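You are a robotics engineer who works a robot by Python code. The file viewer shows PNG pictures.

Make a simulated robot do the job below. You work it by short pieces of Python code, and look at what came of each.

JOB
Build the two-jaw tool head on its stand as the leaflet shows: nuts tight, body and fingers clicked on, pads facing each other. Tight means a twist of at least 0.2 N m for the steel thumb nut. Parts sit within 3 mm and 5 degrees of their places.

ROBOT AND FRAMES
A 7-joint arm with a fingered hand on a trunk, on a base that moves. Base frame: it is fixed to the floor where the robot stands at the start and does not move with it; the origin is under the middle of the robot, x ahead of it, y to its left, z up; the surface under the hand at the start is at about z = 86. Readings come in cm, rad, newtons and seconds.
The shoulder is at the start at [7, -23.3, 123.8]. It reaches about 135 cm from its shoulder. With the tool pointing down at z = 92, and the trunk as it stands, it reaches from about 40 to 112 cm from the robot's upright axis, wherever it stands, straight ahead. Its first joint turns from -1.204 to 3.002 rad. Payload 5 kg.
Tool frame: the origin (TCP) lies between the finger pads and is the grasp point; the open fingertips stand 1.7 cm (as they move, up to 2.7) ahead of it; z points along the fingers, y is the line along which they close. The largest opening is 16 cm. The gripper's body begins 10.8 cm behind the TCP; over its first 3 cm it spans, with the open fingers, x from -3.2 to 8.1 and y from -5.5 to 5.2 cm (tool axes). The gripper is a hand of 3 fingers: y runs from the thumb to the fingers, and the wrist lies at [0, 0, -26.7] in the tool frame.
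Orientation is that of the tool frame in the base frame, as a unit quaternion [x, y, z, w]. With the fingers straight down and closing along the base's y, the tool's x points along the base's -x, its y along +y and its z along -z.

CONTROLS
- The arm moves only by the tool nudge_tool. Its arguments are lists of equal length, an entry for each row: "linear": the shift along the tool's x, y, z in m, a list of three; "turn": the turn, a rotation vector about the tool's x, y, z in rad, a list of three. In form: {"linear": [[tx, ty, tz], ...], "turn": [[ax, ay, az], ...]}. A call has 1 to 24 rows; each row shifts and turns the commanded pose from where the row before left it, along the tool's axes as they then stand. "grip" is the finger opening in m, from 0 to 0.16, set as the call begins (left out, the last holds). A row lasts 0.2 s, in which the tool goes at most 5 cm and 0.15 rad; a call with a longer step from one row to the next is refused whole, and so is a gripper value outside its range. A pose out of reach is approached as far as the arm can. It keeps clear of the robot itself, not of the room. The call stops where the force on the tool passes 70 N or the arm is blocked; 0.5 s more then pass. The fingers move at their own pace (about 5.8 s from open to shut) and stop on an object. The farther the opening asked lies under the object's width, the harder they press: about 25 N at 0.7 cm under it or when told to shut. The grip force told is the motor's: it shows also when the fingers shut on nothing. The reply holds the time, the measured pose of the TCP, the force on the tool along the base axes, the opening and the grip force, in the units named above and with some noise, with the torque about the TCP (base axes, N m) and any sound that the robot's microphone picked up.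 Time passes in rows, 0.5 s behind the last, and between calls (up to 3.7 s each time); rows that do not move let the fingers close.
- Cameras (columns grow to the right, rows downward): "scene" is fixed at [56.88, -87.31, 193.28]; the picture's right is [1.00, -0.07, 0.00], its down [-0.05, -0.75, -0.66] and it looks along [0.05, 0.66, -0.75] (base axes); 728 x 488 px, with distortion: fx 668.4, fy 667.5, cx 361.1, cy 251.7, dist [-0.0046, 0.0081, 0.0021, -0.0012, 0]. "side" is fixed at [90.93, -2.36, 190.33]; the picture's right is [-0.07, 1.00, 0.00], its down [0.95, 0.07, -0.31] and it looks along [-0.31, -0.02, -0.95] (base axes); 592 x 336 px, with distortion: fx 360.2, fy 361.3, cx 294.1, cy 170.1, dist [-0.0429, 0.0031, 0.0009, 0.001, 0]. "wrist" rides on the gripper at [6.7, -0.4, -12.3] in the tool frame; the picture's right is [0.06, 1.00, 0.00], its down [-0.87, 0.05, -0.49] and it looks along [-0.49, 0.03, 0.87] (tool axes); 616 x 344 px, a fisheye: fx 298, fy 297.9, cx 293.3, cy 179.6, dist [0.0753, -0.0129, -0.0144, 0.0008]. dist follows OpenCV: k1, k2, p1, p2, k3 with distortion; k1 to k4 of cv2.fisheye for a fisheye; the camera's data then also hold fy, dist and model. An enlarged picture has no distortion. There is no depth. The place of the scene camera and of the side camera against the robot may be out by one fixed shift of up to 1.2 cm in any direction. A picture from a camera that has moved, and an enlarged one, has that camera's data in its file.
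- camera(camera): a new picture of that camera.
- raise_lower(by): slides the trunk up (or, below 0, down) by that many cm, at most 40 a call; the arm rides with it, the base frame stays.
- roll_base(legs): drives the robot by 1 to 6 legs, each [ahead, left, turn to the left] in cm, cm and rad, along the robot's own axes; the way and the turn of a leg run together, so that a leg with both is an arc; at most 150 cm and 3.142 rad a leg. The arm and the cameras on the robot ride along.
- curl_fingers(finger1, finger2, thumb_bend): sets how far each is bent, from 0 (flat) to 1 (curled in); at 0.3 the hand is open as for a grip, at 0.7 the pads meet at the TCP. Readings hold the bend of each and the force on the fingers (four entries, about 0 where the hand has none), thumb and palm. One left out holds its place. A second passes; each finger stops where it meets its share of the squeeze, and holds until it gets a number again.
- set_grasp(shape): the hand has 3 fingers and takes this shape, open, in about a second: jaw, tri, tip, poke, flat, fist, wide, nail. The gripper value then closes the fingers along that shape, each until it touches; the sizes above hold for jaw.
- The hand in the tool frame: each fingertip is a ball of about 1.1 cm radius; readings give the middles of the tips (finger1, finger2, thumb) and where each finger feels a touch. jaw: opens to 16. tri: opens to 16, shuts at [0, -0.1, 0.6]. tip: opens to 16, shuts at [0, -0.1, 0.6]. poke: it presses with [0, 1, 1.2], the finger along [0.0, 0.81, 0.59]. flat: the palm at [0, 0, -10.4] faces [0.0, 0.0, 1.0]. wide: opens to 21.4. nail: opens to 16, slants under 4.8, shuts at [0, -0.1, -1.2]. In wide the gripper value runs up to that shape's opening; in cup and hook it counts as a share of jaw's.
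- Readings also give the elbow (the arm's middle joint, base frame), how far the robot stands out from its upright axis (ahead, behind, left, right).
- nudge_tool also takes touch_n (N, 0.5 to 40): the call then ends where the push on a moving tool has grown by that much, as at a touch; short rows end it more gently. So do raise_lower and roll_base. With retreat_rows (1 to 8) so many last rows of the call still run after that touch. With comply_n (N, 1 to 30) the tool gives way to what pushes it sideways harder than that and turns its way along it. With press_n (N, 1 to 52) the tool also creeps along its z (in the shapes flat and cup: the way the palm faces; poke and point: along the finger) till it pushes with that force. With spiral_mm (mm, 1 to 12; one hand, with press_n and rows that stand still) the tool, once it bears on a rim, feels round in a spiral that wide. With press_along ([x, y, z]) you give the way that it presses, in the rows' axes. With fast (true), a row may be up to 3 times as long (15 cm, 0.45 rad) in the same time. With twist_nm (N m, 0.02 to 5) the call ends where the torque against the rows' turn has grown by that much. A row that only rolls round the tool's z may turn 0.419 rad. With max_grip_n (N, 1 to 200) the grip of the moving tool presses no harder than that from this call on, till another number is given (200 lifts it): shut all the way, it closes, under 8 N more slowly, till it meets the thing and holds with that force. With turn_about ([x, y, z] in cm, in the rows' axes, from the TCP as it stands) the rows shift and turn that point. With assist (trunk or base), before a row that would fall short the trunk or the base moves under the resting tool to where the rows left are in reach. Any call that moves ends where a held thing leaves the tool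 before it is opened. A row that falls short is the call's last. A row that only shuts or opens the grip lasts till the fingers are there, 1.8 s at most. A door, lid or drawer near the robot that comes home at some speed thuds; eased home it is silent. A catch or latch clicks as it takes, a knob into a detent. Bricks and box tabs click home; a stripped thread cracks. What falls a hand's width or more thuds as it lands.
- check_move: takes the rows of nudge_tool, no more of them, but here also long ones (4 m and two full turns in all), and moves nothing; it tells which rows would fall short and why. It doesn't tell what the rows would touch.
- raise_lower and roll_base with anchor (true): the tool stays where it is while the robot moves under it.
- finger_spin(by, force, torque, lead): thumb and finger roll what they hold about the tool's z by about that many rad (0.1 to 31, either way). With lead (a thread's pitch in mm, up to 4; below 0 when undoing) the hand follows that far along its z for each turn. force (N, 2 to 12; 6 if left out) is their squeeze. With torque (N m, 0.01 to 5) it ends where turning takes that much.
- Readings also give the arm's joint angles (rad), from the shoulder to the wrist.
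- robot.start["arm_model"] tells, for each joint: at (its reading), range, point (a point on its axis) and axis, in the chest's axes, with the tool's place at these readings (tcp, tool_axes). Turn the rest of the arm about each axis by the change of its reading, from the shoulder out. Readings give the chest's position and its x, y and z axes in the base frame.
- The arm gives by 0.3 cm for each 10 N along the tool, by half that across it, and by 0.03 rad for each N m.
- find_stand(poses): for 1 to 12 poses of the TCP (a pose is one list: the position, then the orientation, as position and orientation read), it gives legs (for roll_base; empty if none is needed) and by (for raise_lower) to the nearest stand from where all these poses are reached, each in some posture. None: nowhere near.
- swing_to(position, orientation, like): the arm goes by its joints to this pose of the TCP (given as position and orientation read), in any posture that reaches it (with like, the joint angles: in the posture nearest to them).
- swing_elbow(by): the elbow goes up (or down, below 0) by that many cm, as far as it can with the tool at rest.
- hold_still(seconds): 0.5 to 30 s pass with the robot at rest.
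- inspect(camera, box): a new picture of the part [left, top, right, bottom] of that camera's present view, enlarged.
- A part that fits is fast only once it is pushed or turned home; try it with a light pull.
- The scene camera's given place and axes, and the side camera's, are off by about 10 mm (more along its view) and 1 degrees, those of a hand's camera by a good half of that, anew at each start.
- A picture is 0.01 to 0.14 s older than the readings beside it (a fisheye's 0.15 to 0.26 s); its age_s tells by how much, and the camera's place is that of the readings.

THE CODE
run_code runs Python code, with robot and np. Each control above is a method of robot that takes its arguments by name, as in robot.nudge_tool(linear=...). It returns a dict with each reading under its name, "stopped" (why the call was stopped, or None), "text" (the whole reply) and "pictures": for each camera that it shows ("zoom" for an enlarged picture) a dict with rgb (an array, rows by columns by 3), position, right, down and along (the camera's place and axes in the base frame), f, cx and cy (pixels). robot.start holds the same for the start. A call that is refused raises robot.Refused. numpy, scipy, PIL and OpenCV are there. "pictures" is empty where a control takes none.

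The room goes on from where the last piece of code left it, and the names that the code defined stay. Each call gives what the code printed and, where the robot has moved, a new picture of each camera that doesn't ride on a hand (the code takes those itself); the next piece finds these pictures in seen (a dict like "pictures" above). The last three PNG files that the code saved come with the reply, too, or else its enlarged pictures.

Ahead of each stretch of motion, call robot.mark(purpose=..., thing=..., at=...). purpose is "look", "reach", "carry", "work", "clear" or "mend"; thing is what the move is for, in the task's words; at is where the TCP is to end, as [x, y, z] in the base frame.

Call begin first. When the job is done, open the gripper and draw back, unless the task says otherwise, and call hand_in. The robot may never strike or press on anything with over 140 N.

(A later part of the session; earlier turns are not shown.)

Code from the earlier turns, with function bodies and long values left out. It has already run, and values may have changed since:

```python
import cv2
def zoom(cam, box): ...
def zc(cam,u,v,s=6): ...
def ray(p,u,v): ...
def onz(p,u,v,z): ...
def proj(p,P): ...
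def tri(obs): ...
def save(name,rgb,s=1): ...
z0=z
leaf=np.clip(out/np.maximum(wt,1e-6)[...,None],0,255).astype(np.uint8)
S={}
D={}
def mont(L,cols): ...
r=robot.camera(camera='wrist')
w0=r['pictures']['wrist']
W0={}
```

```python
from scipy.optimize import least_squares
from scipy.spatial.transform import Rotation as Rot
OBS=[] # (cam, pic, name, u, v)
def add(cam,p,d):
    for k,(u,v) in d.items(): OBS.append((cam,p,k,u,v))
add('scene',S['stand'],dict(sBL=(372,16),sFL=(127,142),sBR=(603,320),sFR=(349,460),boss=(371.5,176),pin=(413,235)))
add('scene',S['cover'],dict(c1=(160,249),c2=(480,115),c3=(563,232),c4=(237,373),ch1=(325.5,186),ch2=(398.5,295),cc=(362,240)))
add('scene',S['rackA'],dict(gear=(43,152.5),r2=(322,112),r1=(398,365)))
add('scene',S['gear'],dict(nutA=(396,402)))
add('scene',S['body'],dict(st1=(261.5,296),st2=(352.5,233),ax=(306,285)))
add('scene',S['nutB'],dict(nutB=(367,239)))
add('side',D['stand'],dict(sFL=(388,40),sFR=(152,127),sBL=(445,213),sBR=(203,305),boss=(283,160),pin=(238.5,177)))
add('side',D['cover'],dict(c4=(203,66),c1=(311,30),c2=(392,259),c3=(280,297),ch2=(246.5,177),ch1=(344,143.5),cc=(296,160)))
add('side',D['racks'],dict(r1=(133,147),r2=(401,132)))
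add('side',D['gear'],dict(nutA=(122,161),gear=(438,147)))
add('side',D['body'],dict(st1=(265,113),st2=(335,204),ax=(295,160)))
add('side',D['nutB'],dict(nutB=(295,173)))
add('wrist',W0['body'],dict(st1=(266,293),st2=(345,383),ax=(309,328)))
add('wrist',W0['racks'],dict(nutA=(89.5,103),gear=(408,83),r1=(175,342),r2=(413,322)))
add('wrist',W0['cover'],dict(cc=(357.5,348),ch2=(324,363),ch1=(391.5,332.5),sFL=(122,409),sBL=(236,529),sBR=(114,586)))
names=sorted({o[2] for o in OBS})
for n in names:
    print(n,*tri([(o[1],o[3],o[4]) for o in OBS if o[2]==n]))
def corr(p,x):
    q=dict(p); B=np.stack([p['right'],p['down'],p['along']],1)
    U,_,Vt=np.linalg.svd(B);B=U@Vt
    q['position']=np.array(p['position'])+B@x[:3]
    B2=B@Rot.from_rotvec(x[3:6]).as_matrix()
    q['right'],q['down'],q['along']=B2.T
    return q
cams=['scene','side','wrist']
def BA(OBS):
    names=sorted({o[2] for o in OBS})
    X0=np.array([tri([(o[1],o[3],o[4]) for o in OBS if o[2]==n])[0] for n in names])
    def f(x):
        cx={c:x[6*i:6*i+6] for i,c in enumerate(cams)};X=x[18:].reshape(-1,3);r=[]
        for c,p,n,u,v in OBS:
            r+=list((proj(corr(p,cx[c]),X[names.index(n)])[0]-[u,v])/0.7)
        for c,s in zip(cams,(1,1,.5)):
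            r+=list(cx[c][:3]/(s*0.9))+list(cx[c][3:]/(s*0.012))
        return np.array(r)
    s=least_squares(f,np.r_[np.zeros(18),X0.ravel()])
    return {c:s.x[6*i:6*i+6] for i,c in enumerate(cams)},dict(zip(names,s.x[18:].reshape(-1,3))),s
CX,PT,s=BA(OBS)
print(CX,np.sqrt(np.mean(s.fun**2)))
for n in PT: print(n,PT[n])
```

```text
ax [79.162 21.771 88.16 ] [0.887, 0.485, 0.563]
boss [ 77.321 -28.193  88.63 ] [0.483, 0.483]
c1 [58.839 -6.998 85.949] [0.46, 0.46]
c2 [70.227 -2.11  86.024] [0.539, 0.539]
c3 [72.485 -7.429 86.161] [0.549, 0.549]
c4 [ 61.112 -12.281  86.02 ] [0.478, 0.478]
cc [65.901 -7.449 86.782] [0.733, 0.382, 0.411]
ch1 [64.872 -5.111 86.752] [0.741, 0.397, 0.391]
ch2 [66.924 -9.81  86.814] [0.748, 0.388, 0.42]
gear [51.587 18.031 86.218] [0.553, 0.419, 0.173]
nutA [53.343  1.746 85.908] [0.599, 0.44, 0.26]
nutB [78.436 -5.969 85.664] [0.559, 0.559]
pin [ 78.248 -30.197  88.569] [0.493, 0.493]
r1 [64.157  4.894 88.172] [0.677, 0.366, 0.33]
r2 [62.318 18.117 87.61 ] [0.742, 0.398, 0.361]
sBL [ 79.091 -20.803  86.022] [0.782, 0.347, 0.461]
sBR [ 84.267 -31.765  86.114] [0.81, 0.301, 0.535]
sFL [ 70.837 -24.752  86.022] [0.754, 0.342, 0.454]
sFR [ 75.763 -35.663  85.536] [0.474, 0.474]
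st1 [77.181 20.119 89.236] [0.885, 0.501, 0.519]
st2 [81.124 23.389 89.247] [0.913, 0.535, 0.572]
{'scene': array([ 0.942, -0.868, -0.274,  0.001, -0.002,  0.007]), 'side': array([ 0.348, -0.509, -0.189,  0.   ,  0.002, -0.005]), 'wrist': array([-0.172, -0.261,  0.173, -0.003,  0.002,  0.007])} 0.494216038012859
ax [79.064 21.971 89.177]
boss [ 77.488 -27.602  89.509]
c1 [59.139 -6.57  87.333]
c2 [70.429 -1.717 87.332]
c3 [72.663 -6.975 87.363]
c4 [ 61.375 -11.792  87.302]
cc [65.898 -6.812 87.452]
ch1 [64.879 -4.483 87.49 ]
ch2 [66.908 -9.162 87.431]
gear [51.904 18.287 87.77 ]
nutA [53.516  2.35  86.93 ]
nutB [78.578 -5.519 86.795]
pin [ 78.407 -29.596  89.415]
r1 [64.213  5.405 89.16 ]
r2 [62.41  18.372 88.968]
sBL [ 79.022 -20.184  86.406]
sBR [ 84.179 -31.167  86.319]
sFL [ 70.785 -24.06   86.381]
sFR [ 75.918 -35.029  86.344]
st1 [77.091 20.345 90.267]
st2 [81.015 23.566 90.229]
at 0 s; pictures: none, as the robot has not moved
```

```python
cs=lambda p:corr(p,CX['scene']); cd=lambda p:corr(p,CX['side']); cw=lambda p:corr(p,CX['wrist'])
sb,db,wb=cs(S['body']),cd(D['body']),cw(W0['body'])
print('body top corners')
print(tri([(sb,141,251),(db,351,39),(wb,384,191)]))
print(tri([(sb,244,183),(db,428,137),(wb,466,298)]))
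print(tri([(sb,370,416),(db,158,186),(wb,157,349)]))
print(tri([(db,232,287),(wb,244,443)]))
print('bottom',tri([(sb,141,315),(wb,385,166)]))
print('floor',tri([(sb,233,210),(wb,455,275)]))
sd0=cd(robot.start['pictures']['side']); sc0=cs(robot.start['pictures']['scene']); ww=cw(w0); zz=cs(z0)
print('leaf TL',tri([(zz,291,16),(cd(D['fingB']),133,157),(ww,207,332)]))
print('leaf BL',tri([(zz,166,215),(db,45,113),(wb,49,244)]))
print('leaf back L',onz(wb,244,570,85.7))
print('leaf BR',onz(zz,377,470,85.9),'back R',onz(zz,511,397,85.7))
print('table corner',tri([(sb,538,7),(cd(D['fingB']),535,204)]))
print('table front corner',tri([(sc0,233,234),(sd0,360,116)]))
print('table back edge',onz(sc0,728,403,85.7),onz(sc0,620,300,85.7))
fb,wf=cd(D['fingB']),cw(W0['fingB'])
print('fingB top',tri([(fb,309,154),(wf,281,362)]),tri([(fb,323,151),(wf,302,358)]),tri([(fb,336,194),(wf,314,403)]),tri([(fb,322,197),(wf,293,407)]))
print('fingB base',onz(wf,265,218,85.7),onz(wf,326,208,85.7))
sa,da=cs(S['fingA']),cd(D['fingA'])
print('fingA top',tri([(sa,320,256),(da,205,99)]),tri([(sa,333,266),(da,205,99)]),tri([(sa,357,222),(da,238,115)]),tri([(sa,370,231),(da,229,125)]))
print('wall foot',onz(ww,332,111,0),onz(ww,402,85,0))
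save('a.png',S['body']['rgb'],2);save('b.png',D['body']['rgb'],2);save('c.png',mont([D['fingA']['rgb'][50:220,140:310],D['fingB']['rgb'][90:260,210:380]],2),4)
```

```text
body top corners
(array([73.094, 24.799, 88.754]), [0.042, 0.038, 0.043])
(array([77.505, 28.354, 88.774]), [0.022, 0.034, 0.049])
(array([80.672, 15.576, 88.523]), [0.098, 0.121, 0.093])
(array([85.005, 19.133, 88.924]), [0.025, 0.025])
bottom (array([73.201, 24.783, 85.365]), [0.054, 0.054])
floor (array([77.041, 27.933, 87.715]), [0.028, 0.028])
leaf TL (array([ 90.945,  16.665, 111.863]), [0.08, 0.073, 0.055])
leaf BL (array([77.306, 10.618, 85.973]), [0.022, 0.03, 0.011])
leaf back L [94.693 18.551 85.7  ]
leaf BR [ 94.695 -27.368  85.9  ] back R [111.9   -19.416  85.7  ]
table corner (array([91.898, 42.047, 85.337]), [0.027, 0.027])
table front corner (array([36.647, 15.764, 85.552]), [0.007, 0.007])
table back edge [127.509 -33.242  85.7  ] [115.855  -9.095  85.7  ]
fingB top (array([90.417, 29.17 , 92.577]), [0.039, 0.039]) (array([90.241, 29.778, 92.582]), [0.023, 0.023]) (array([91.999, 30.3  , 92.493]), [0.001, 0.001]) (array([92.172, 29.686, 92.502]), [0.011, 0.011])
fingB base [90.28  28.937 85.7  ] [89.783 30.867 85.7  ]
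fingA top (array([51.364, -8.652, 92.629]), [0.233, 0.233]) (array([51.527, -8.751, 92.39 ]), [0.023, 0.023]) (array([52.309, -7.077, 92.476]), [0.052, 0.052]) (array([52.771, -7.456, 92.4  ]), [0.01, 0.01])
wall foot [95.096 45.961  0.   ] [79.907 76.949  0.   ]
at 0 s; pictures: a.png, b.png, c.png
```

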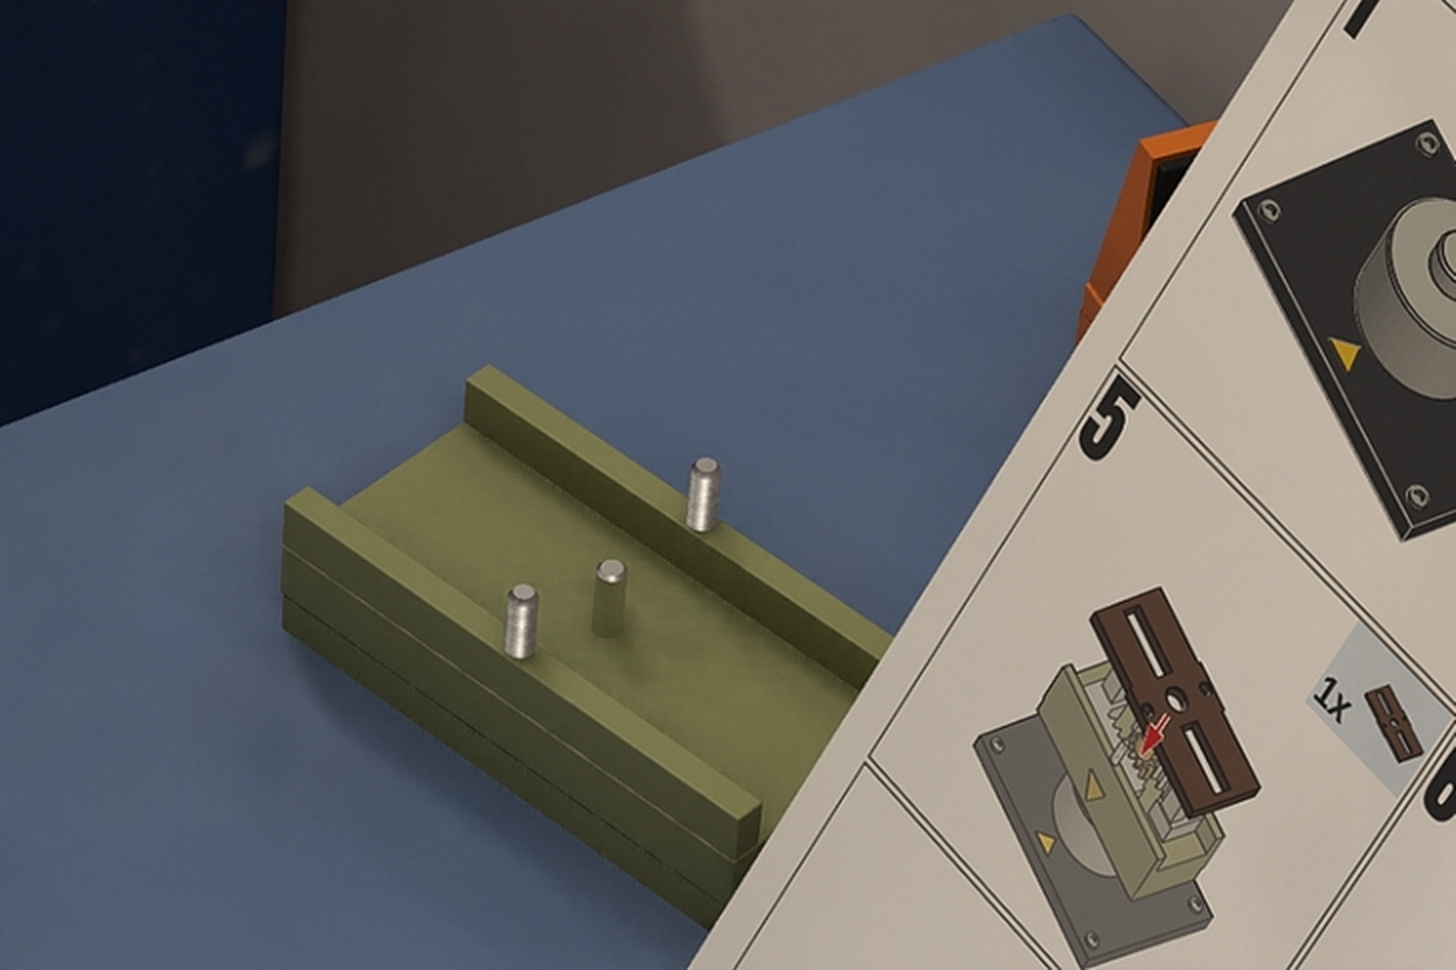

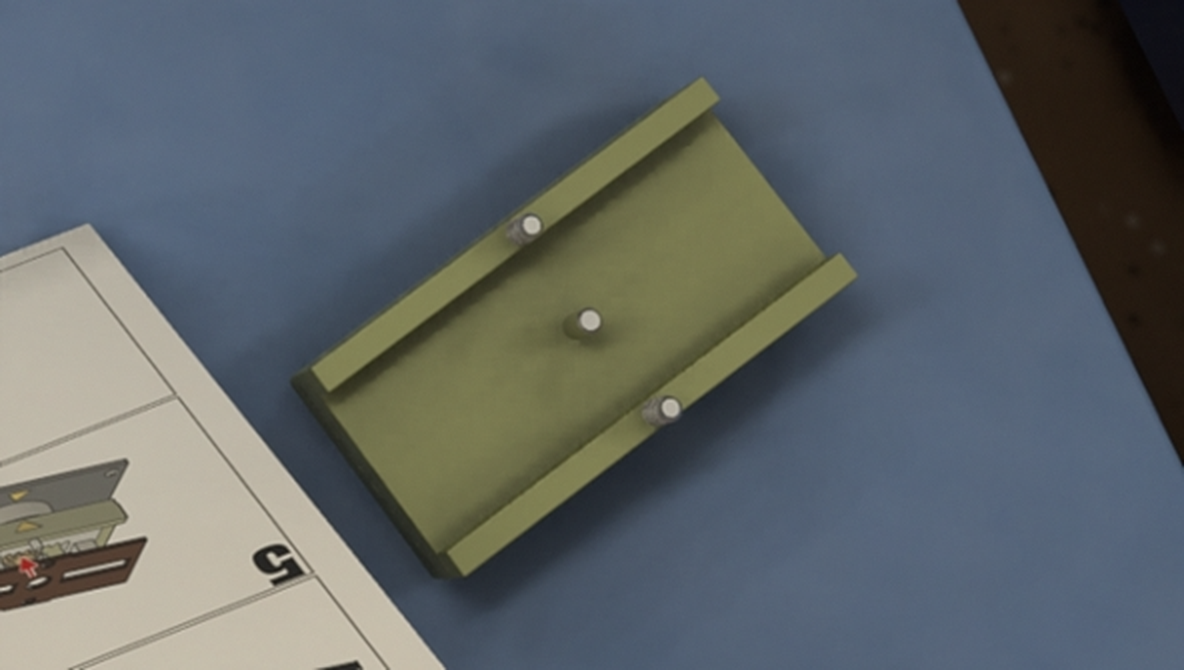

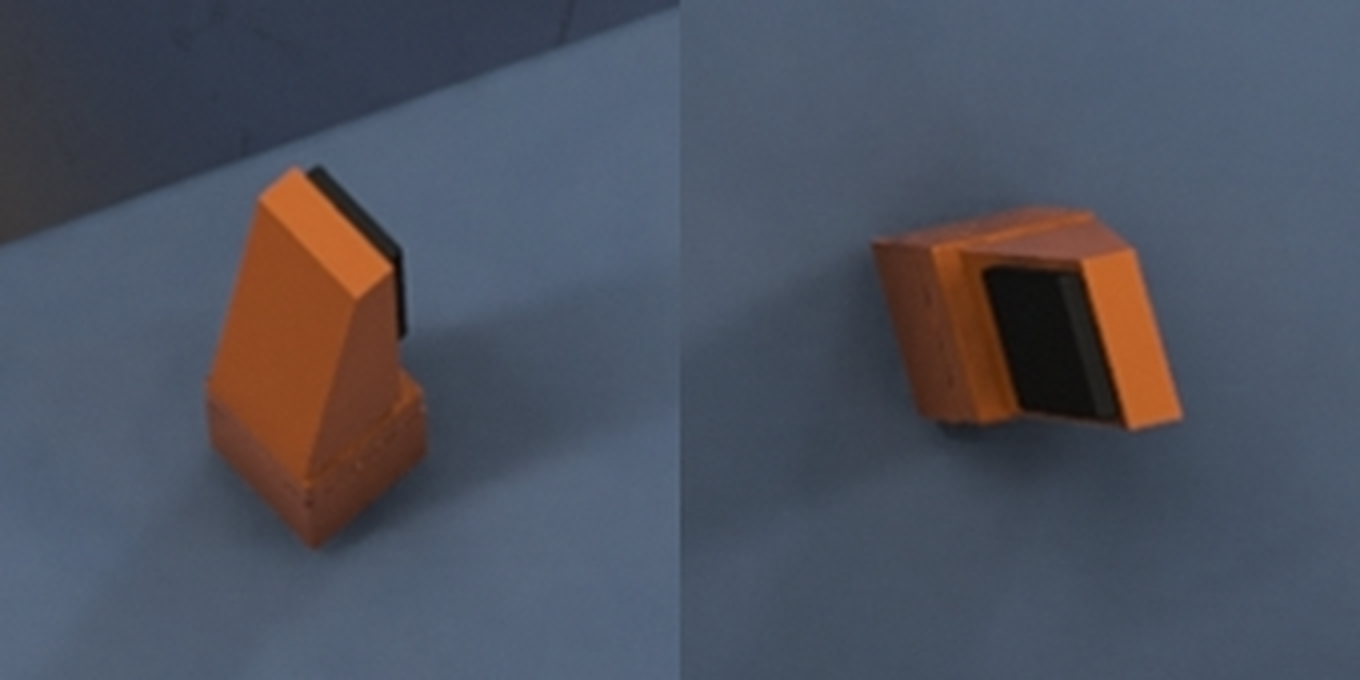

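```python
AM=robot.start['arm_model']
last=robot.start
def Ryaw(deg):
    t=np.radians(deg); return np.array([[np.cos(t),np.sin(t),0],[np.sin(t),-np.cos(t),0],[0,0,-1.]])
def pose(r=None):
    r=r or last
    return np.array(r['position'],float),Rot.from_quat(r['orientation']).as_matrix()
def yawof(R): return np.degrees(np.arctan2(R[1,0],R[0,0]))%360
def rows_from(P,Rs):
    L=[];T=[]
    for i in range(1,len(P)):
        L.append((Rs[i-1].T@(P[i]-P[i-1])/100).tolist()); T.append(Rot.from_matrix(Rs[i-1].T@Rs[i]).as_rotvec().tolist())
    return L,T
def chk(way):
    p,R=pose();P=[p];Rs=[R]
    for q,y in way: P.append(np.array(q,float));Rs.append(Ryaw(y))
    L,T=rows_from(P,Rs)
    return robot.check_move(linear=L,turn=T)['text']
print(chk([((79,22,100),129.4),((79,22,88.5),129.4),((76,21,100),135),((66,0,104),210),((77.5,-27.6,100),295),((77.5,-27.6,91),295)]))
ps=[robot.camera(camera='wrist')['pictures']['wrist'] for i in range(5)]
for p in ps: print(p['position'],p['along'].tolist(),p['right'].tolist())
def fk(q):
    R=np.eye(3);t=np.zeros(3);pts=[]
    for i in range(7):
        a=np.array(AM['axis'][i]);a=a/np.linalg.norm(a);pt=np.array(AM['point'][i])
        pts.append(R@pt+t)
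        Ri=Rot.from_rotvec(a*(q[i]-AM['at'][i])).as_matrix()
        t=t+R@(pt-Ri@pt);R=R@Ri
    return R@np.array(AM['tcp'])+t,R@np.array(AM['tool_axes']).T,np.array(pts)
lo,hi=np.array(AM['range']).T
def ik(p,R,q0,chest=(0.55,-0.16,123.72),wm=0.05):
    def f(q):
        a,B,_=fk(q)
        return np.r_[a+chest-p,Rot.from_matrix(B.T@R).as_rotvec()*50,wm*((q-(lo+hi)/2)/((hi-lo)/2))**3]
    s=least_squares(f,np.clip(q0,lo+1e-3,hi-1e-3),bounds=(lo,hi))
    return s.x,np.linalg.norm(s.fun[:6]),fk(s.x)[2][3]+chest
q=np.array(last['joint angles'])
for p,y in [((79,22,100),129.4),((79,22,88.5),129.4),((66,0,104),210),((77.5,-27.6,92),295),((77.5,-27.6,92),205),((77.5,-27.6,92),115),((52,18,88),180),((91,30,92),106)]:
    q,e,el=ik(np.array(p),Ryaw(y),q);print(p,y,q,round(e,3),el)
```

```text
every row is in reach
fingertips at the last pose, as now bent (base frame): [[69.8, -32.7, 90.3], [68.6, -29.9, 90.3], [85.7, -23.6, 90.6]]
[ 57.7   25.42 132.02] [0.4896, 0.032, -0.8714] [-0.0627, 0.9981, 0.0013]
[ 57.7   25.42 132.02] [0.4896, 0.032, -0.8714] [-0.0627, 0.9981, 0.0013]
[ 57.7   25.42 132.02] [0.4896, 0.032, -0.8714] [-0.0627, 0.9981, 0.0013]
[ 57.7   25.42 132.02] [0.4896, 0.032, -0.8714] [-0.0627, 0.9981, 0.0013]
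[ 57.7   25.42 132.02] [0.4896, 0.032, -0.8714] [-0.0627, 0.9981, 0.0013]
(79, 22, 100) 129.4 [ 2.031 -0.097 -2.046  1.355 -1.155  0.56   2.342] 0.0 [ 57.468 -14.626 147.16 ]
(79, 22, 88.5) 129.4 [ 1.856 -0.091 -2.027  1.34  -1.16   0.389  2.329] 0.0 [ 60.779 -14.909 138.123]
(66, 0, 104) 210 [ 2.21   0.328 -2.057  1.98  -1.094  0.456  1.089] 0.0 [ 51.465 -38.314 154.948]
(77.5, -27.6, 92) 295 [ 2.022  0.684 -2.186  1.789 -1.19   0.274 -0.959] 0.0 [ 48.786 -56.5   141.9  ]
(77.5, -27.6, 92) 205 [ 2.022  0.684 -2.186  1.788 -1.19   0.274  0.612] 0.0 [ 48.79  -56.499 141.892]
(77.5, -27.6, 92) 115 [ 2.012  0.689 -2.169  1.787 -1.203  0.268  2.179] 0.0 [ 48.811 -56.703 141.462]
(52, 18, 88) 180 [ 1.953 -0.009 -1.954  2.032 -1.06   0.183  2.013] 0.0 [ 59.53  -19.37  143.648]
(91, 30, 92) 106 [ 1.816 -0.401 -2.254  0.684 -1.204  0.741  2.44 ] 0.589 [ 56.578   1.244 133.992]
at 0 s; pictures: scene, side
```

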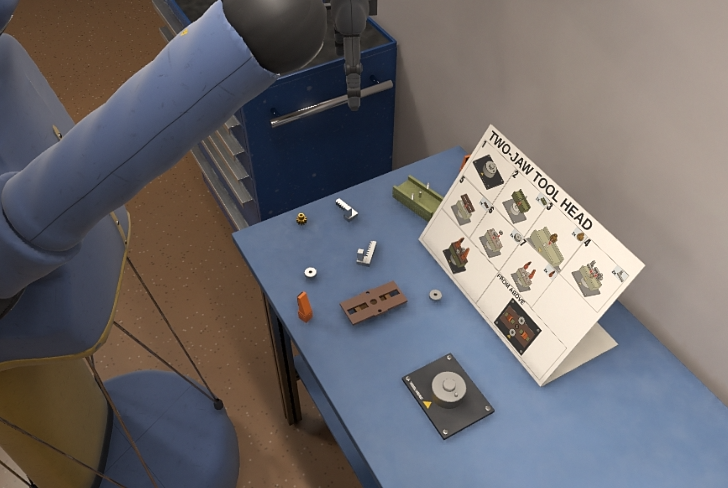

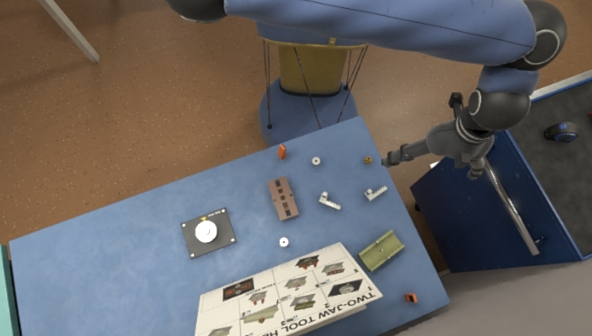

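```python
from scipy.spatial.transform import Slerp
from scipy.ndimage import gaussian_filter1d
LOG=[]
cmd=[np.array(last['position'],float),Ryaw(180)]
def show(r):
    R=Rot.from_quat(r['orientation']).as_matrix()
    print('t',r['time'],'pos',r['position'],'yaw %.2f'%yawof(R),'z',R[:2,2],'F',r['wrist_force'],'T',r['torque'],'gap',r['finger_gap'],'gf',r['gripper_force'],'STOP:',r['stopped'])
    known={'stopped','text','time','position','orientation','wrist_force','torque','finger_gap','gripper_force','shape','bend','elbow','trunk travel left (down, up)','robot x, y, heading','stands out','chest position','chest axes','pictures'}
    print('   ',{k:v for k,v in r.items() if k not in known})
def did(r):
    global last
    last=r;LOG.append({k:v for k,v in r.items() if k!='pictures'});show(r);return r
def plan(way,v=4.0,w=0.13,rnd=2.0,start=None):
    p,R=start or cmd
    P=[np.array(p,float)];Rs=[R]
    for q,y in way:
        P.append(np.array(q,float));Rs.append(Rs[-1] if y is None else (Ryaw(y) if np.isscalar(y) else y))
    dur=[max(np.linalg.norm(P[i+1]-P[i])/v,np.linalg.norm(Rot.from_matrix(Rs[i].T@Rs[i+1]).as_rotvec())/w,1e-3) for i in range(len(way))]
    s=np.r_[0,np.cumsum(dur)];N=600
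    ss=np.linspace(0,s[-1],N)
    PP=np.stack([np.interp(ss,s,np.array(P)[:,k]) for k in range(3)],1)
    if len(way)>1 and rnd>0:
        sg=rnd/v/s[-1]*N;pad=min(int(4*sg)+1,N-1)
        E=np.vstack([2*PP[0]-PP[pad:0:-1],PP,2*PP[-1]-PP[-2:-pad-2:-1]])
        PP=gaussian_filter1d(E,sg,axis=0)[pad:pad+N];PP[0]=P[0];PP[-1]=P[-1]
    sl=Slerp(s,Rot.from_matrix(Rs))
    n=1
    while True:
        wts=np.minimum(1,np.minimum(np.arange(1,n+1),np.arange(n,0,-1))/2.5)
        if wts.sum()>=s[-1]:break
        n+=1
    t=np.clip(np.r_[0,np.cumsum(wts)]/wts.sum()*s[-1],0,s[-1])
    return np.stack([np.interp(t,ss,PP[:,k]) for k in range(3)],1),sl(t).as_matrix()
def go(way,v=4.0,w=0.13,rnd=2.0,still=0,pre=0,**kw):
    P,Rs=plan(way,v,w,rnd);L,T=rows_from(P,Rs)
    L=[[0,0,0]]*pre+L+[[0,0,0]]*still;T=[[0,0,0]]*pre+T+[[0,0,0]]*still
    for i in range(0,len(L),24):
        r=did(robot.nudge_tool(linear=L[i:i+24],turn=T[i:i+24],**kw))
        if r['stopped']:
            cmd[0],cmd[1]=pose(r);return r
    cmd[0],cmd[1]=P[-1].copy(),Rs[-1].copy()
    return r
def stay(n,**kw):
    return did(robot.nudge_tool(linear=[[0,0,0]]*n,turn=[[0,0,0]]*n,**kw))
def wcam():
    return robot.camera(camera='wrist')['pictures']['wrist']
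def camR(p):
    B=np.stack([p['right'],p['down'],p['along']],1);U,_,Vt=np.linalg.svd(B);return U@Vt
MOUNT=[]
def mount(p):
    t,R=pose();m=(R.T@(p['position']-t),R.T@camR(p));MOUNT.append(m)
    print('mount',m[0],Rot.from_matrix(m[1]).as_rotvec(),' vs cmd',cmd[1].T@(p['position']-cmd[0]),Rot.from_matrix(cmd[1].T@camR(p)).as_rotvec())
mount(w0)
robot.mark(purpose='reach',thing='body',at=[79.06,21.97,88.6])
r=go([((76,23,111),138),((79.06,21.97,100),129.4)],grip=0.09)
print(r['text'],r['pictures'].keys())
w1=wcam();mount(w1)
W1=zc('wrist',*proj(w1,PT['ax'])[0],2.2)
save('a.png',w1['rgb'],2);save('b.png',W1['rgb'],2)
```

```text
mount [  6.724  -0.55  -12.037] [-0.414 -0.387  1.472]  vs cmd [  6.7   -0.55 -12.05] [-0.412 -0.385  1.472]
t 3.3 pos [78.87, 22.0, 100.03] yaw 129.43 z [ 0.003 -0.004] F [-0.2, -0.8, -0.5] T [-0.01, 0.02, -0.01] gap 8.9 gf 0.1 STOP: None
    {'finger forces': [0.1, 0.0, 0.0, 0.0, 0.0, 0.0], 'fingertips': [[1.49, 5.51, 0.58], [-1.53, 5.53, 0.63], [0.08, -5.74, 0.44]], 'joint angles': [2.044, -0.094, -2.037, 1.372, -1.161, 0.552, 2.354], "joints allow a turn about the tool's z of": [0.698, -2.793]}
time: 3.3
position: [78.87, 22.0, 100.03]
orientation: [0.427, 0.904, -0.001, 0.002]
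wrist_force: [-0.2, -0.8, -0.5]
torque: [-0.01, 0.02, -0.01]
finger_gap: 8.9
gripper_force: 0.1
shape: jaw
bend: [0.48, 0.48, 0.48]
finger forces: [0.1, 0.0, 0.0, 0.0, 0.0, 0.0]
fingertips: [[1.49, 5.51, 0.58], [-1.53, 5.53, 0.63], [0.08, -5.74, 0.44]]
joint angles: [2.044, -0.094, -2.037, 1.372, -1.161, 0.552, 2.354]
elbow: [57.32, -14.62, 147.41]
joints allow a turn about the tool's z of: [0.698, -2.793]
trunk travel left (down, up): [-62.8, 31.2]
robot x, y, heading: [0.09, 0.19, 0.002]
stands out: [87.5, 28.0, 29.9, 31.0]
chest position: [0.61, -0.1, 123.64]
chest axes: [[1.0, 0.0, -0.005], [0.0, 1.0, 0.0008], [0.005, -0.0008, 1.0]] dict_keys([])
mount [  6.563  -0.334 -12.229] [-0.411 -0.387  1.471]  vs cmd [  6.761  -0.464 -12.23 ] [-0.415 -0.39   1.47 ]
at 3 s; pictures: scene, side, a.png, b.png
```

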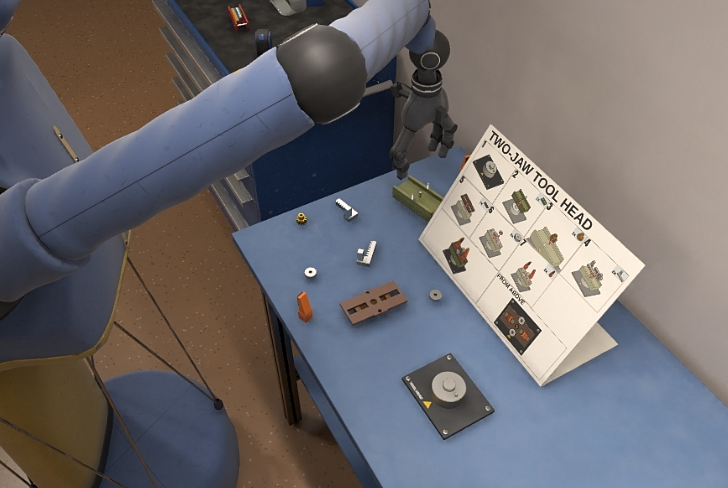

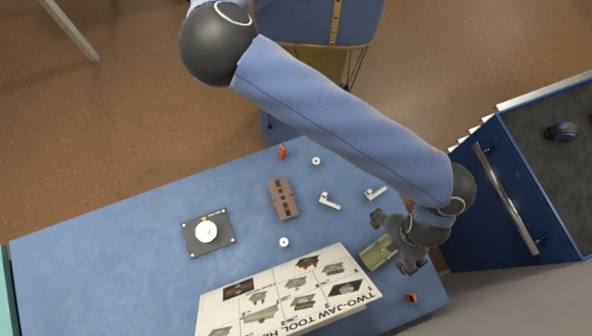

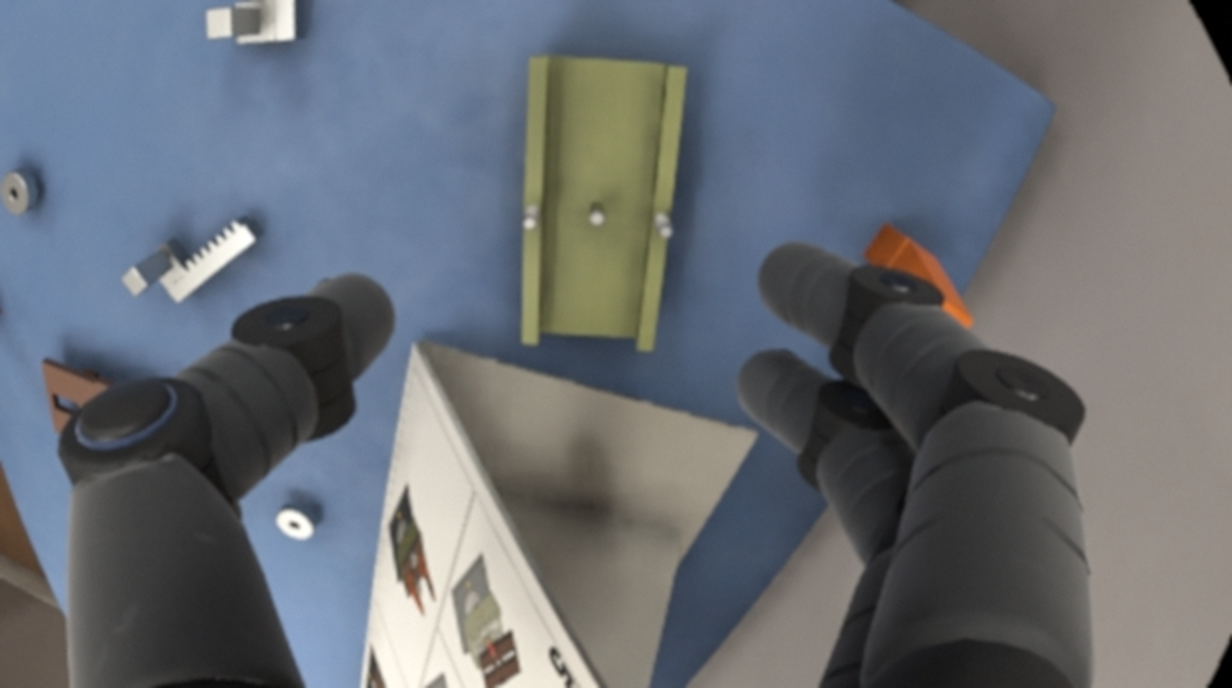

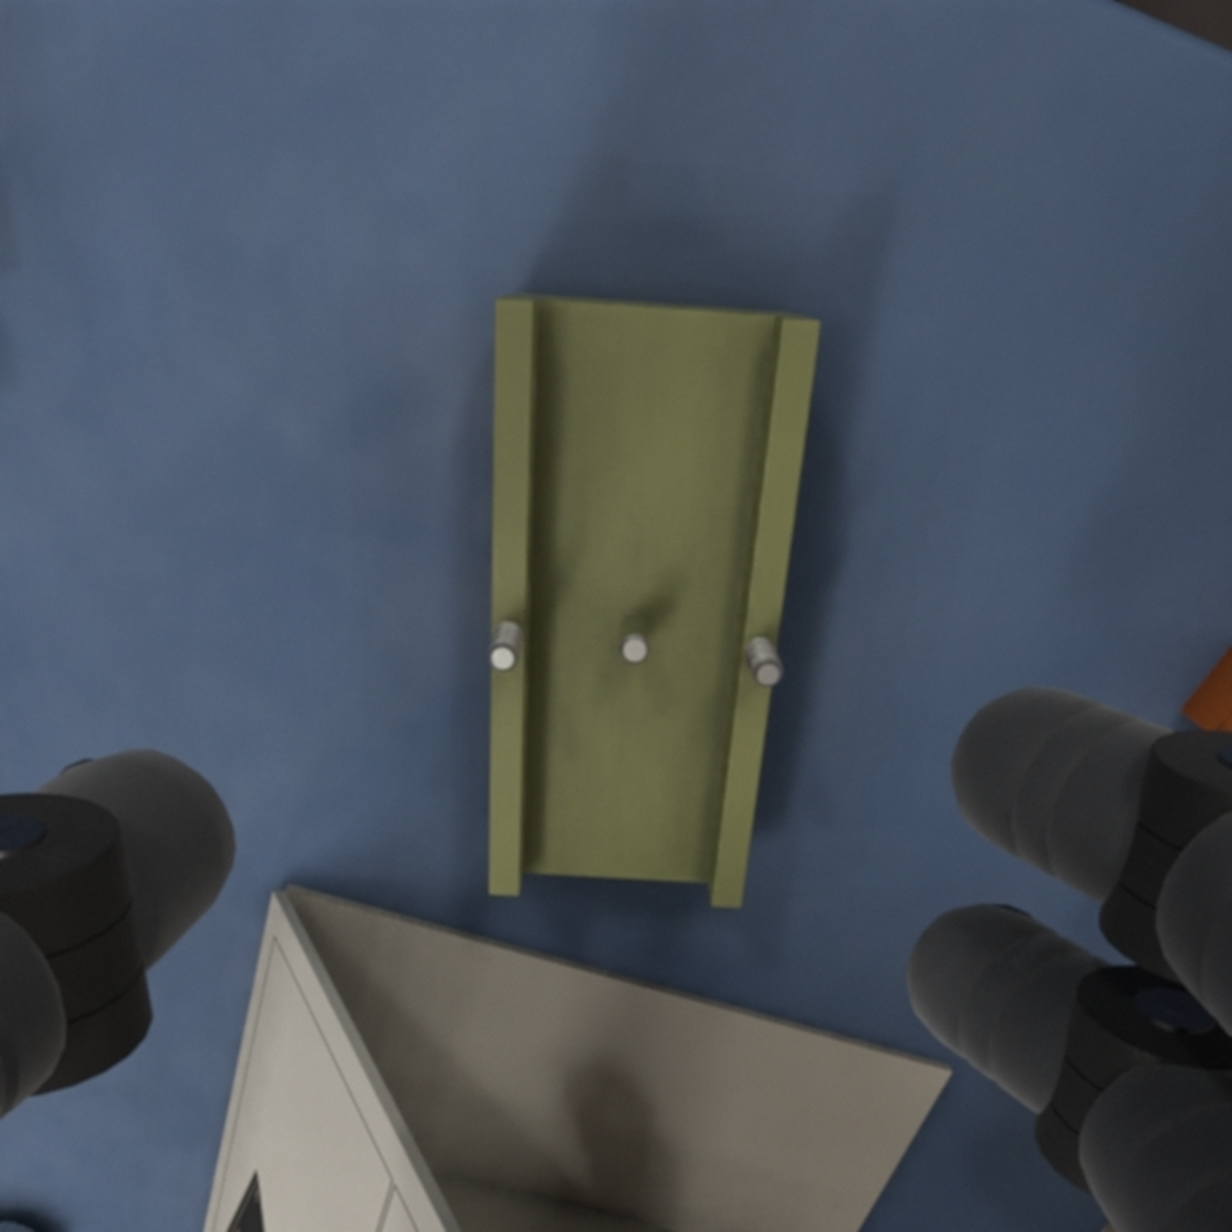

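```python
def zat(cam,full,P,s=6):
    return zc(cam,*proj(corr(full,CX[cam]),P)[0],s)
def crop(p,c,h=60,s=3,marks=()):
    c=np.round(c).astype(int)
    im=cv2.copyMakeBorder(p['rgb'],400,400,400,400,cv2.BORDER_CONSTANT)[c[1]-h+400:c[1]+h+400,c[0]-h+400:c[0]+h+400]
    im=cv2.resize(im,None,fx=s,fy=s,interpolation=cv2.INTER_CUBIC)
    for m in marks:
        q=(np.array(m)-c+h+0.5)*s-0.5
        cv2.drawMarker(im,tuple(int(round(a)) for a in q),(255,0,0),cv2.MARKER_CROSS,9,1)
    return im,c-h
W1z={};ims=[]
PT['tc']=np.array([91.9,42.05,85.34])
for n in ['r1','r2','nutA','nutB','ax','tc']:
    p=W1z[n]=zat('wrist',w1,PT[n],4);c=proj(cw(p),PT[n])[0]
    im,o=crop(p,c,70,3,[c]);ims.append(im);print(n,o,c,p['f'],p['position'])
save('a.png',mont(ims,3))
save('b.png',zoom('scene',[360,40,500,220])['rgb'],2)
```

```text
r1 [268 258] [338.288 328.088] 669.0 [ 74.41  26.9  112.23]
r2 [296 200] [366.396 270.181] 654.7 [ 74.41  26.9  112.23]
nutA [ 15 238] [ 84.866 308.181] 619.1 [ 74.41  26.9  112.23]
nutB [286 211] [355.502 281.007] 867.1 [ 74.41  26.9  112.23]
ax [237 246] [307.238 316.26 ] 1128.3 [ 74.41  26.9  112.23]
tc [138 293] [208.201 362.585] 496.3 [ 74.41  26.9  112.23]
at 3 s; pictures: a.png, b.png
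```

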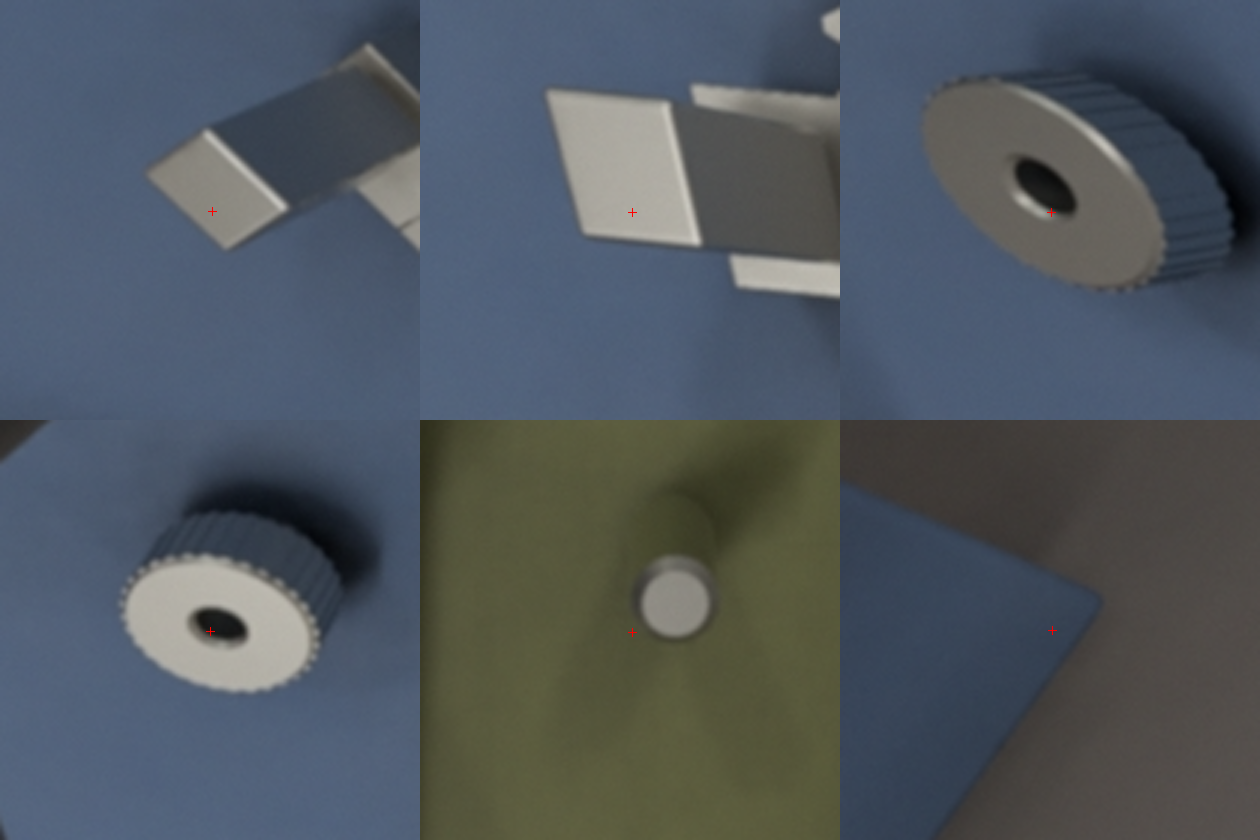

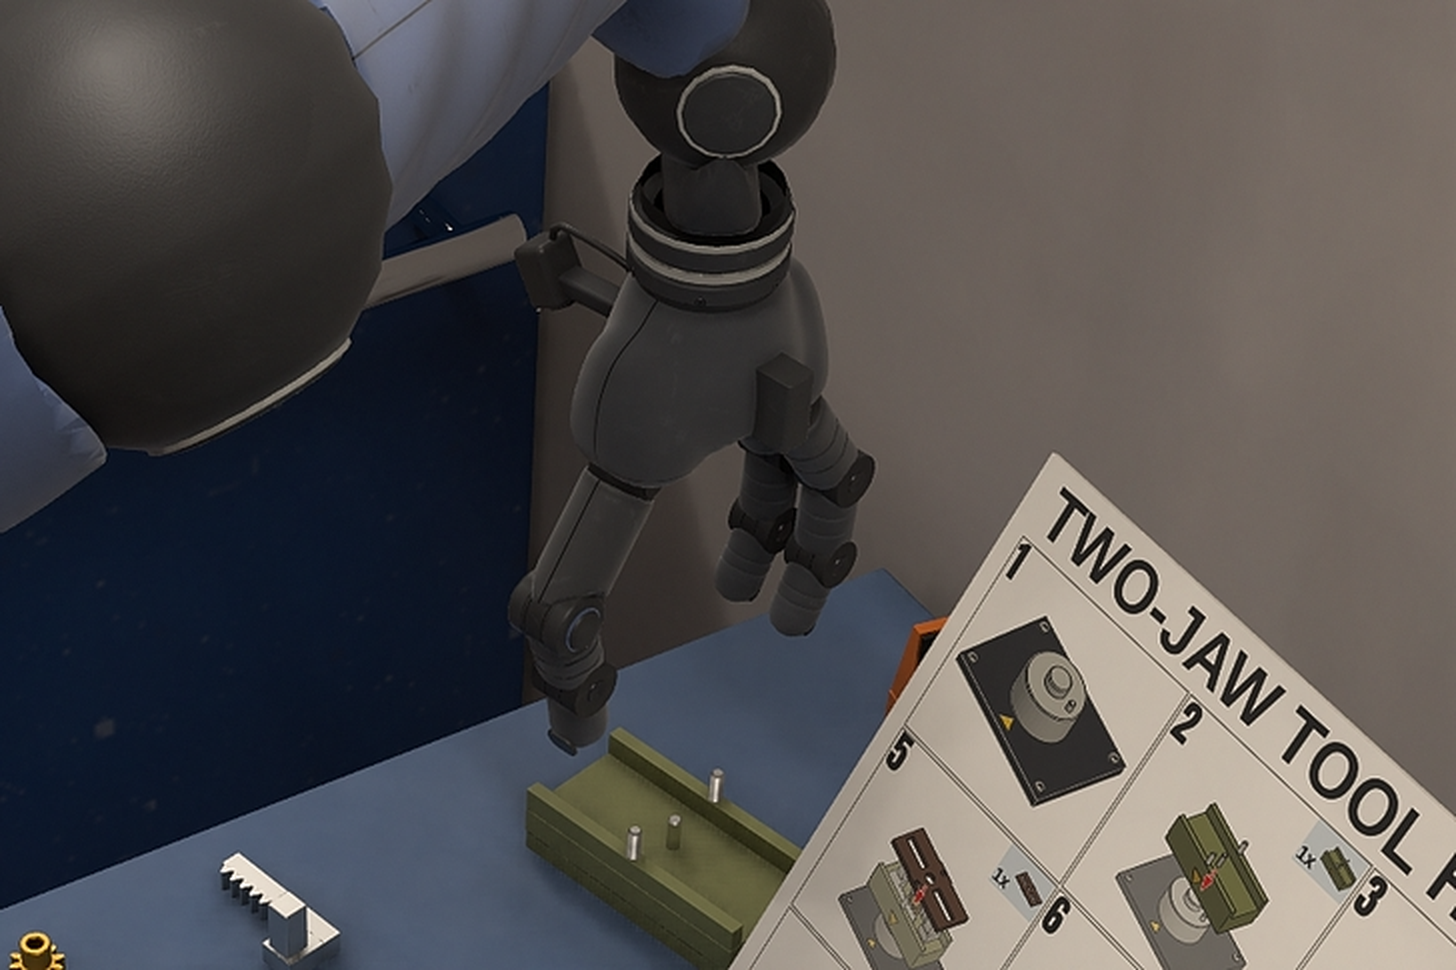

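```python
def uc(o,x,y,s=3,tile=420): return (o[0]+((x%tile)+0.5)/s-0.5,o[1]+((y%tile)+0.5)/s-0.5)
h2=lambda x,y:((x-.5)/2,(y-.5)/2)
add('wrist',W1z['r1'],dict(r1=uc((268,258),217,189)))
add('wrist',W1z['r2'],dict(r2=uc((296,200),625,170)))
add('wrist',W1z['nutA'],dict(nutA=uc((15,238),1043,186)))
add('wrist',W1z['nutB'],dict(nutB=uc((286,211),218,625)))
add('wrist',W1z['ax'],dict(ax=uc((237,246),675,604)))
add('wrist',W1,dict(st1=h2(502.5,658),st2=h2(767.5,674),b1=h2(496.5,300),b2=h2(819,322),b3=h2(489,894),b4=h2(740,907)))
add('wrist',W0['body'],dict(b1=(384,191),b2=(466,298),b3=(157,349),b4=(244,443)))
add('side',D['body'],dict(b1=h2(703,78),b2=h2(857,275),b3=h2(313,369),b4=h2(463,576)))
add('scene',S['body'],dict(b1=h2(285,501),b2=h2(489,365)))
def edge(p,pt,n,rng=5,sig=1.0):
    g=p.get('_g')
    if g is None: g=p['_g']=cv2.GaussianBlur(p['rgb'].astype(np.float32),(0,0),sig)
    n=np.array(n,float);n/=np.linalg.norm(n);t=np.arange(-rng,rng+.01,0.25);tn=np.array([-n[1],n[0]])
    v=0
    for k in (-1.5,0,1.5):
        xy=(np.array(pt)+k*tn+t[:,None]*n).astype(np.float32)
        v=v+cv2.remap(g,xy[:,0][None],xy[:,1][None],cv2.INTER_CUBIC)[0]/3
    d=gaussian_filter1d(np.linalg.norm(np.gradient(v,axis=0),axis=1),2)*4
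    i=np.argmax(d);return np.array(pt)+t[i]*n,d[i],t[i]
def arcpts(p,c,r,a0,a1,n=10,rng=5):
    out=[]
    for a in np.radians(np.linspace(a0,a1,n)):
        nn=np.array([np.cos(a),np.sin(a)]);out.append(edge(p,np.array(c)+r*nn,nn,rng)[0])
    return np.array(out)
TIPS=[(W1,arcpts(W1,(520,388),44,150,280),np.array([1.5,5.52,.6]),1.1),(W1,arcpts(W1,(491,488),36,150,260),np.array([-1.5,5.52,.6]),1.1),(W1,arcpts(W1,(72,420),45,-100,30),np.array([0,-5.68,.5]),1.2)]
M0=np.array([6.7,-0.4,-12.3]);MR=Rot.from_rotvec([-0.4125,-0.387,1.4715]).as_matrix()
def toolcam(p,x=None):
    q=dict(p);q['position']=M0;q['right'],q['down'],q['along']=MR.T
    return corr(q,CX['wrist'] if x is None else x)
for p,pts,c,R in TIPS:
    tc=toolcam(p);dd=np.array([ray(tc,*u)[1] for u in pts])
    n=np.linalg.lstsq(dd,np.ones(len(dd)),rcond=None)[0];ca=1/np.linalg.norm(n);n*=ca
    dist=np.linalg.norm(c-tc['position'])
    print('centre',tc['position']+n*dist,'radius',dist*np.sqrt(1-ca*ca),c)
from scipy.sparse import lil_matrix
def ndir(p,u,v):
    q=dict(p);q['right'],q['down'],q['along']=np.eye(3);return ray(q,u,v)[1]
def BA2(OBS,TIPS,sp=0.08,sr=0.0015,extra=None):
    names=sorted({o[2] for o in OBS if sum(k[2]==o[2] for k in OBS)>1});O=[o for o in OBS if o[2] in names]
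    keys=sorted({tuple(o[1]['position']) for o in O if o[0]=='wrist'})
    X0=np.array([tri([(corr(o[1],CX[o[0]]),o[3],o[4]) for o in O if o[2]==n])[0] for n in names])
    d=np.array([ndir(o[1],o[3],o[4]) for o in O]);B=np.array([camR(o[1]) for o in O]);T=np.array([o[1]['position'] for o in O])
    ci=np.array([cams.index(o[0]) for o in O]);ni=np.array([names.index(o[2]) for o in O])
    ki=np.array([keys.index(tuple(o[1]['position'])) if o[0]=='wrist' else len(keys) for o in O])
    sg=np.array([np.hypot(0.7/o[1]['f'],0.012/np.linalg.norm(X0[names.index(o[2])]-o[1]['position'])) for o in O]);nk=len(keys)
    TD=[(np.array([ndir(p,*u) for u in pts]),c,R) for p,pts,c,R in TIPS]
    def f(x):
        cx=x[:18].reshape(3,6);kx=np.vstack([x[18:18+6*nk].reshape(nk,6),np.zeros(6)]);X=x[18+6*nk:].reshape(-1,3)
        e=cx[ci]+kx[ki]
        c=np.einsum('nji,nj->ni',B,X[ni]-T)-e[:,:3]
        c=Rot.from_rotvec(e[:,3:]).inv().apply(c);c/=np.linalg.norm(c,axis=1)[:,None]
        r=[((c-d)/sg[:,None]).ravel()]
        for i,s in enumerate((1,1,.5)): r+=[cx[i,:3]/(s*.9),cx[i,3:]/(s*.012)]
        r+=[(kx[:nk,:3]/sp).ravel(),(kx[:nk,3:]/sr).ravel()]
        for dd,c,R in TD:
            cc=Rot.from_rotvec(cx[2,3:]).inv().apply(MR.T@(c-M0)-cx[2,:3])
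            r.append((np.linalg.norm(np.cross(dd,cc),axis=1)-R)/0.12)
        if extra: r.append(np.array(extra(dict(zip(names,X)))))
        return np.concatenate(r)
    s=least_squares(f,np.r_[np.concatenate([CX[c] for c in cams]),np.zeros(6*nk),X0.ravel()],loss='soft_l1',f_scale=2,x_scale='jac')
    res=np.linalg.norm(s.fun[:3*len(O)].reshape(-1,3),axis=1)
    print('rms',np.sqrt(np.mean(res**2)),[(O[i][0],O[i][2],round(res[i],1)) for i in np.argsort(-res)[:5]])
    return {c:s.x[6*i:6*i+6] for i,c in enumerate(cams)},dict(zip(names,s.x[18+6*nk:].reshape(-1,3))),dict(zip(keys,s.x[18:18+6*nk].reshape(nk,6)))
CX,P2,KX=BA2(OBS,TIPS)
print(CX,KX)
for n in P2: print(n,P2[n])
PT.update(P2)
```

```text
centre [1.879 4.898 1.032] radius 0.9525538983225325 [1.5  5.52 0.6 ]
centre [-1.168  5.003  1.046] radius 1.029350613675973 [-1.5   5.52  0.6 ]
centre [ 0.462 -5.946  0.631] radius 1.1137242446198337 [ 0.   -5.68  0.5 ]
rms 0.6435404804454351 [('side', 'r1', np.float64(2.1)), ('scene', 'r1', np.float64(1.8)), ('wrist', 'b4', np.float64(1.3)), ('wrist', 'b4', np.float64(1.2)), ('wrist', 'r1', np.float64(1.2))]
{'scene': array([ 0.852, -1.221, -0.043,  0.004,  0.003,  0.004]), 'side': array([ 0.526, -0.821, -0.637, -0.006,  0.005, -0.005]), 'wrist': array([ 0.238,  0.128, -0.014, -0.009,  0.003,  0.008])} {(np.float64(57.7), np.float64(25.42), np.float64(132.02)): array([-0.028,  0.066, -0.009, -0.001, -0.   ,  0.   ]), (np.float64(74.41), np.float64(26.9), np.float64(112.23)): array([-0.028, -0.071,  0.02 ,  0.   ,  0.   ,  0.   ])}
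ax [79.581 22.424 89.863]
b1 [73.63  25.248 89.458]
b2 [78.032 28.816 89.472]
b3 [81.097 16.039 89.477]
b4 [85.546 19.6   89.482]
boss [ 77.961 -27.046  90.065]
c1 [59.681 -6.028 87.837]
c2 [70.952 -1.195 87.909]
c3 [73.177 -6.447 87.942]
c4 [ 61.909 -11.243  87.806]
cc [66.426 -6.264 87.972]
ch1 [65.41  -3.944 88.02 ]
ch2 [67.432 -8.609 87.948]
gear [52.483 18.785 88.302]
nutA [54.077  2.886 87.421]
nutB [79.08  -5.016 87.446]
pin [ 78.877 -29.037  89.971]
r1 [64.743  5.935 89.684]
r2 [62.948 18.84  89.588]
sBL [ 79.519 -19.632  86.988]
sBR [ 84.65  -30.606  86.92 ]
sFL [ 71.292 -23.496  86.912]
sFR [ 76.407 -34.445  86.875]
st1 [77.601 20.817 90.914]
st2 [81.521 24.021 90.915]
at 3 s; pictures: none, as the robot has not moved
```

```python
robot.mark(purpose='reach',thing='body',at=[79.6,22.45,88.7])
r=go([((79.6,22.45,95),129.1),((79.62,22.47,88.7),129.1)],v=2.5,grip=0.075)
w2=wcam();mount(w2)
W2=zat('wrist',w2,PT['ax'],1.0)
save('a.png',w2['rgb'],2)
W2=zoom('wrist',[130,20,450,340]);print(W2['f'])
save('b.png',W2['rgb'],2)
print({n:proj(cw(W2),PT[n])[0]*2+.5 for n in ['ax','st1','st2','b1','b2','b3','b4']})
```

```text
t 5.2 pos [79.5, 22.52, 88.71] yaw 128.82 z [-0.001 -0.002] F [0.4, 0.8, 0.1] T [0.01, 0.0, 0.03] gap 7.48 gf 0.0 STOP: None
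    {'finger forces': [0.1, 0.1, 0.1, 0.0, 0.1, 0.0], 'fingertips': [[1.48, 4.87, 0.68], [-1.51, 4.81, 0.69], [0.03, -4.9, 0.56]], 'joint angles': [1.915, -0.12, -2.096, 1.351, -1.086, 0.447, 2.382], "joints allow a turn about the tool's z of": [0.698, -5.76]}
mount [  6.563  -0.599 -12.265] [-0.41  -0.385  1.472]  vs cmd [  6.691  -0.606 -12.27 ] [-0.409 -0.388  1.476]
480.7
{'ax': array([624.616, 626.995]), 'st1': array([420.449, 660.84 ]), 'st2': array([823.09 , 677.015]), 'b1': array([387.755, 119.294]), 'b2': array([911.369, 151.149]), 'b3': array([438.092, 909.812]), 'b4': array([774.426, 923.476])}
at 5 s; pictures: scene, side, a.png, b.png
```

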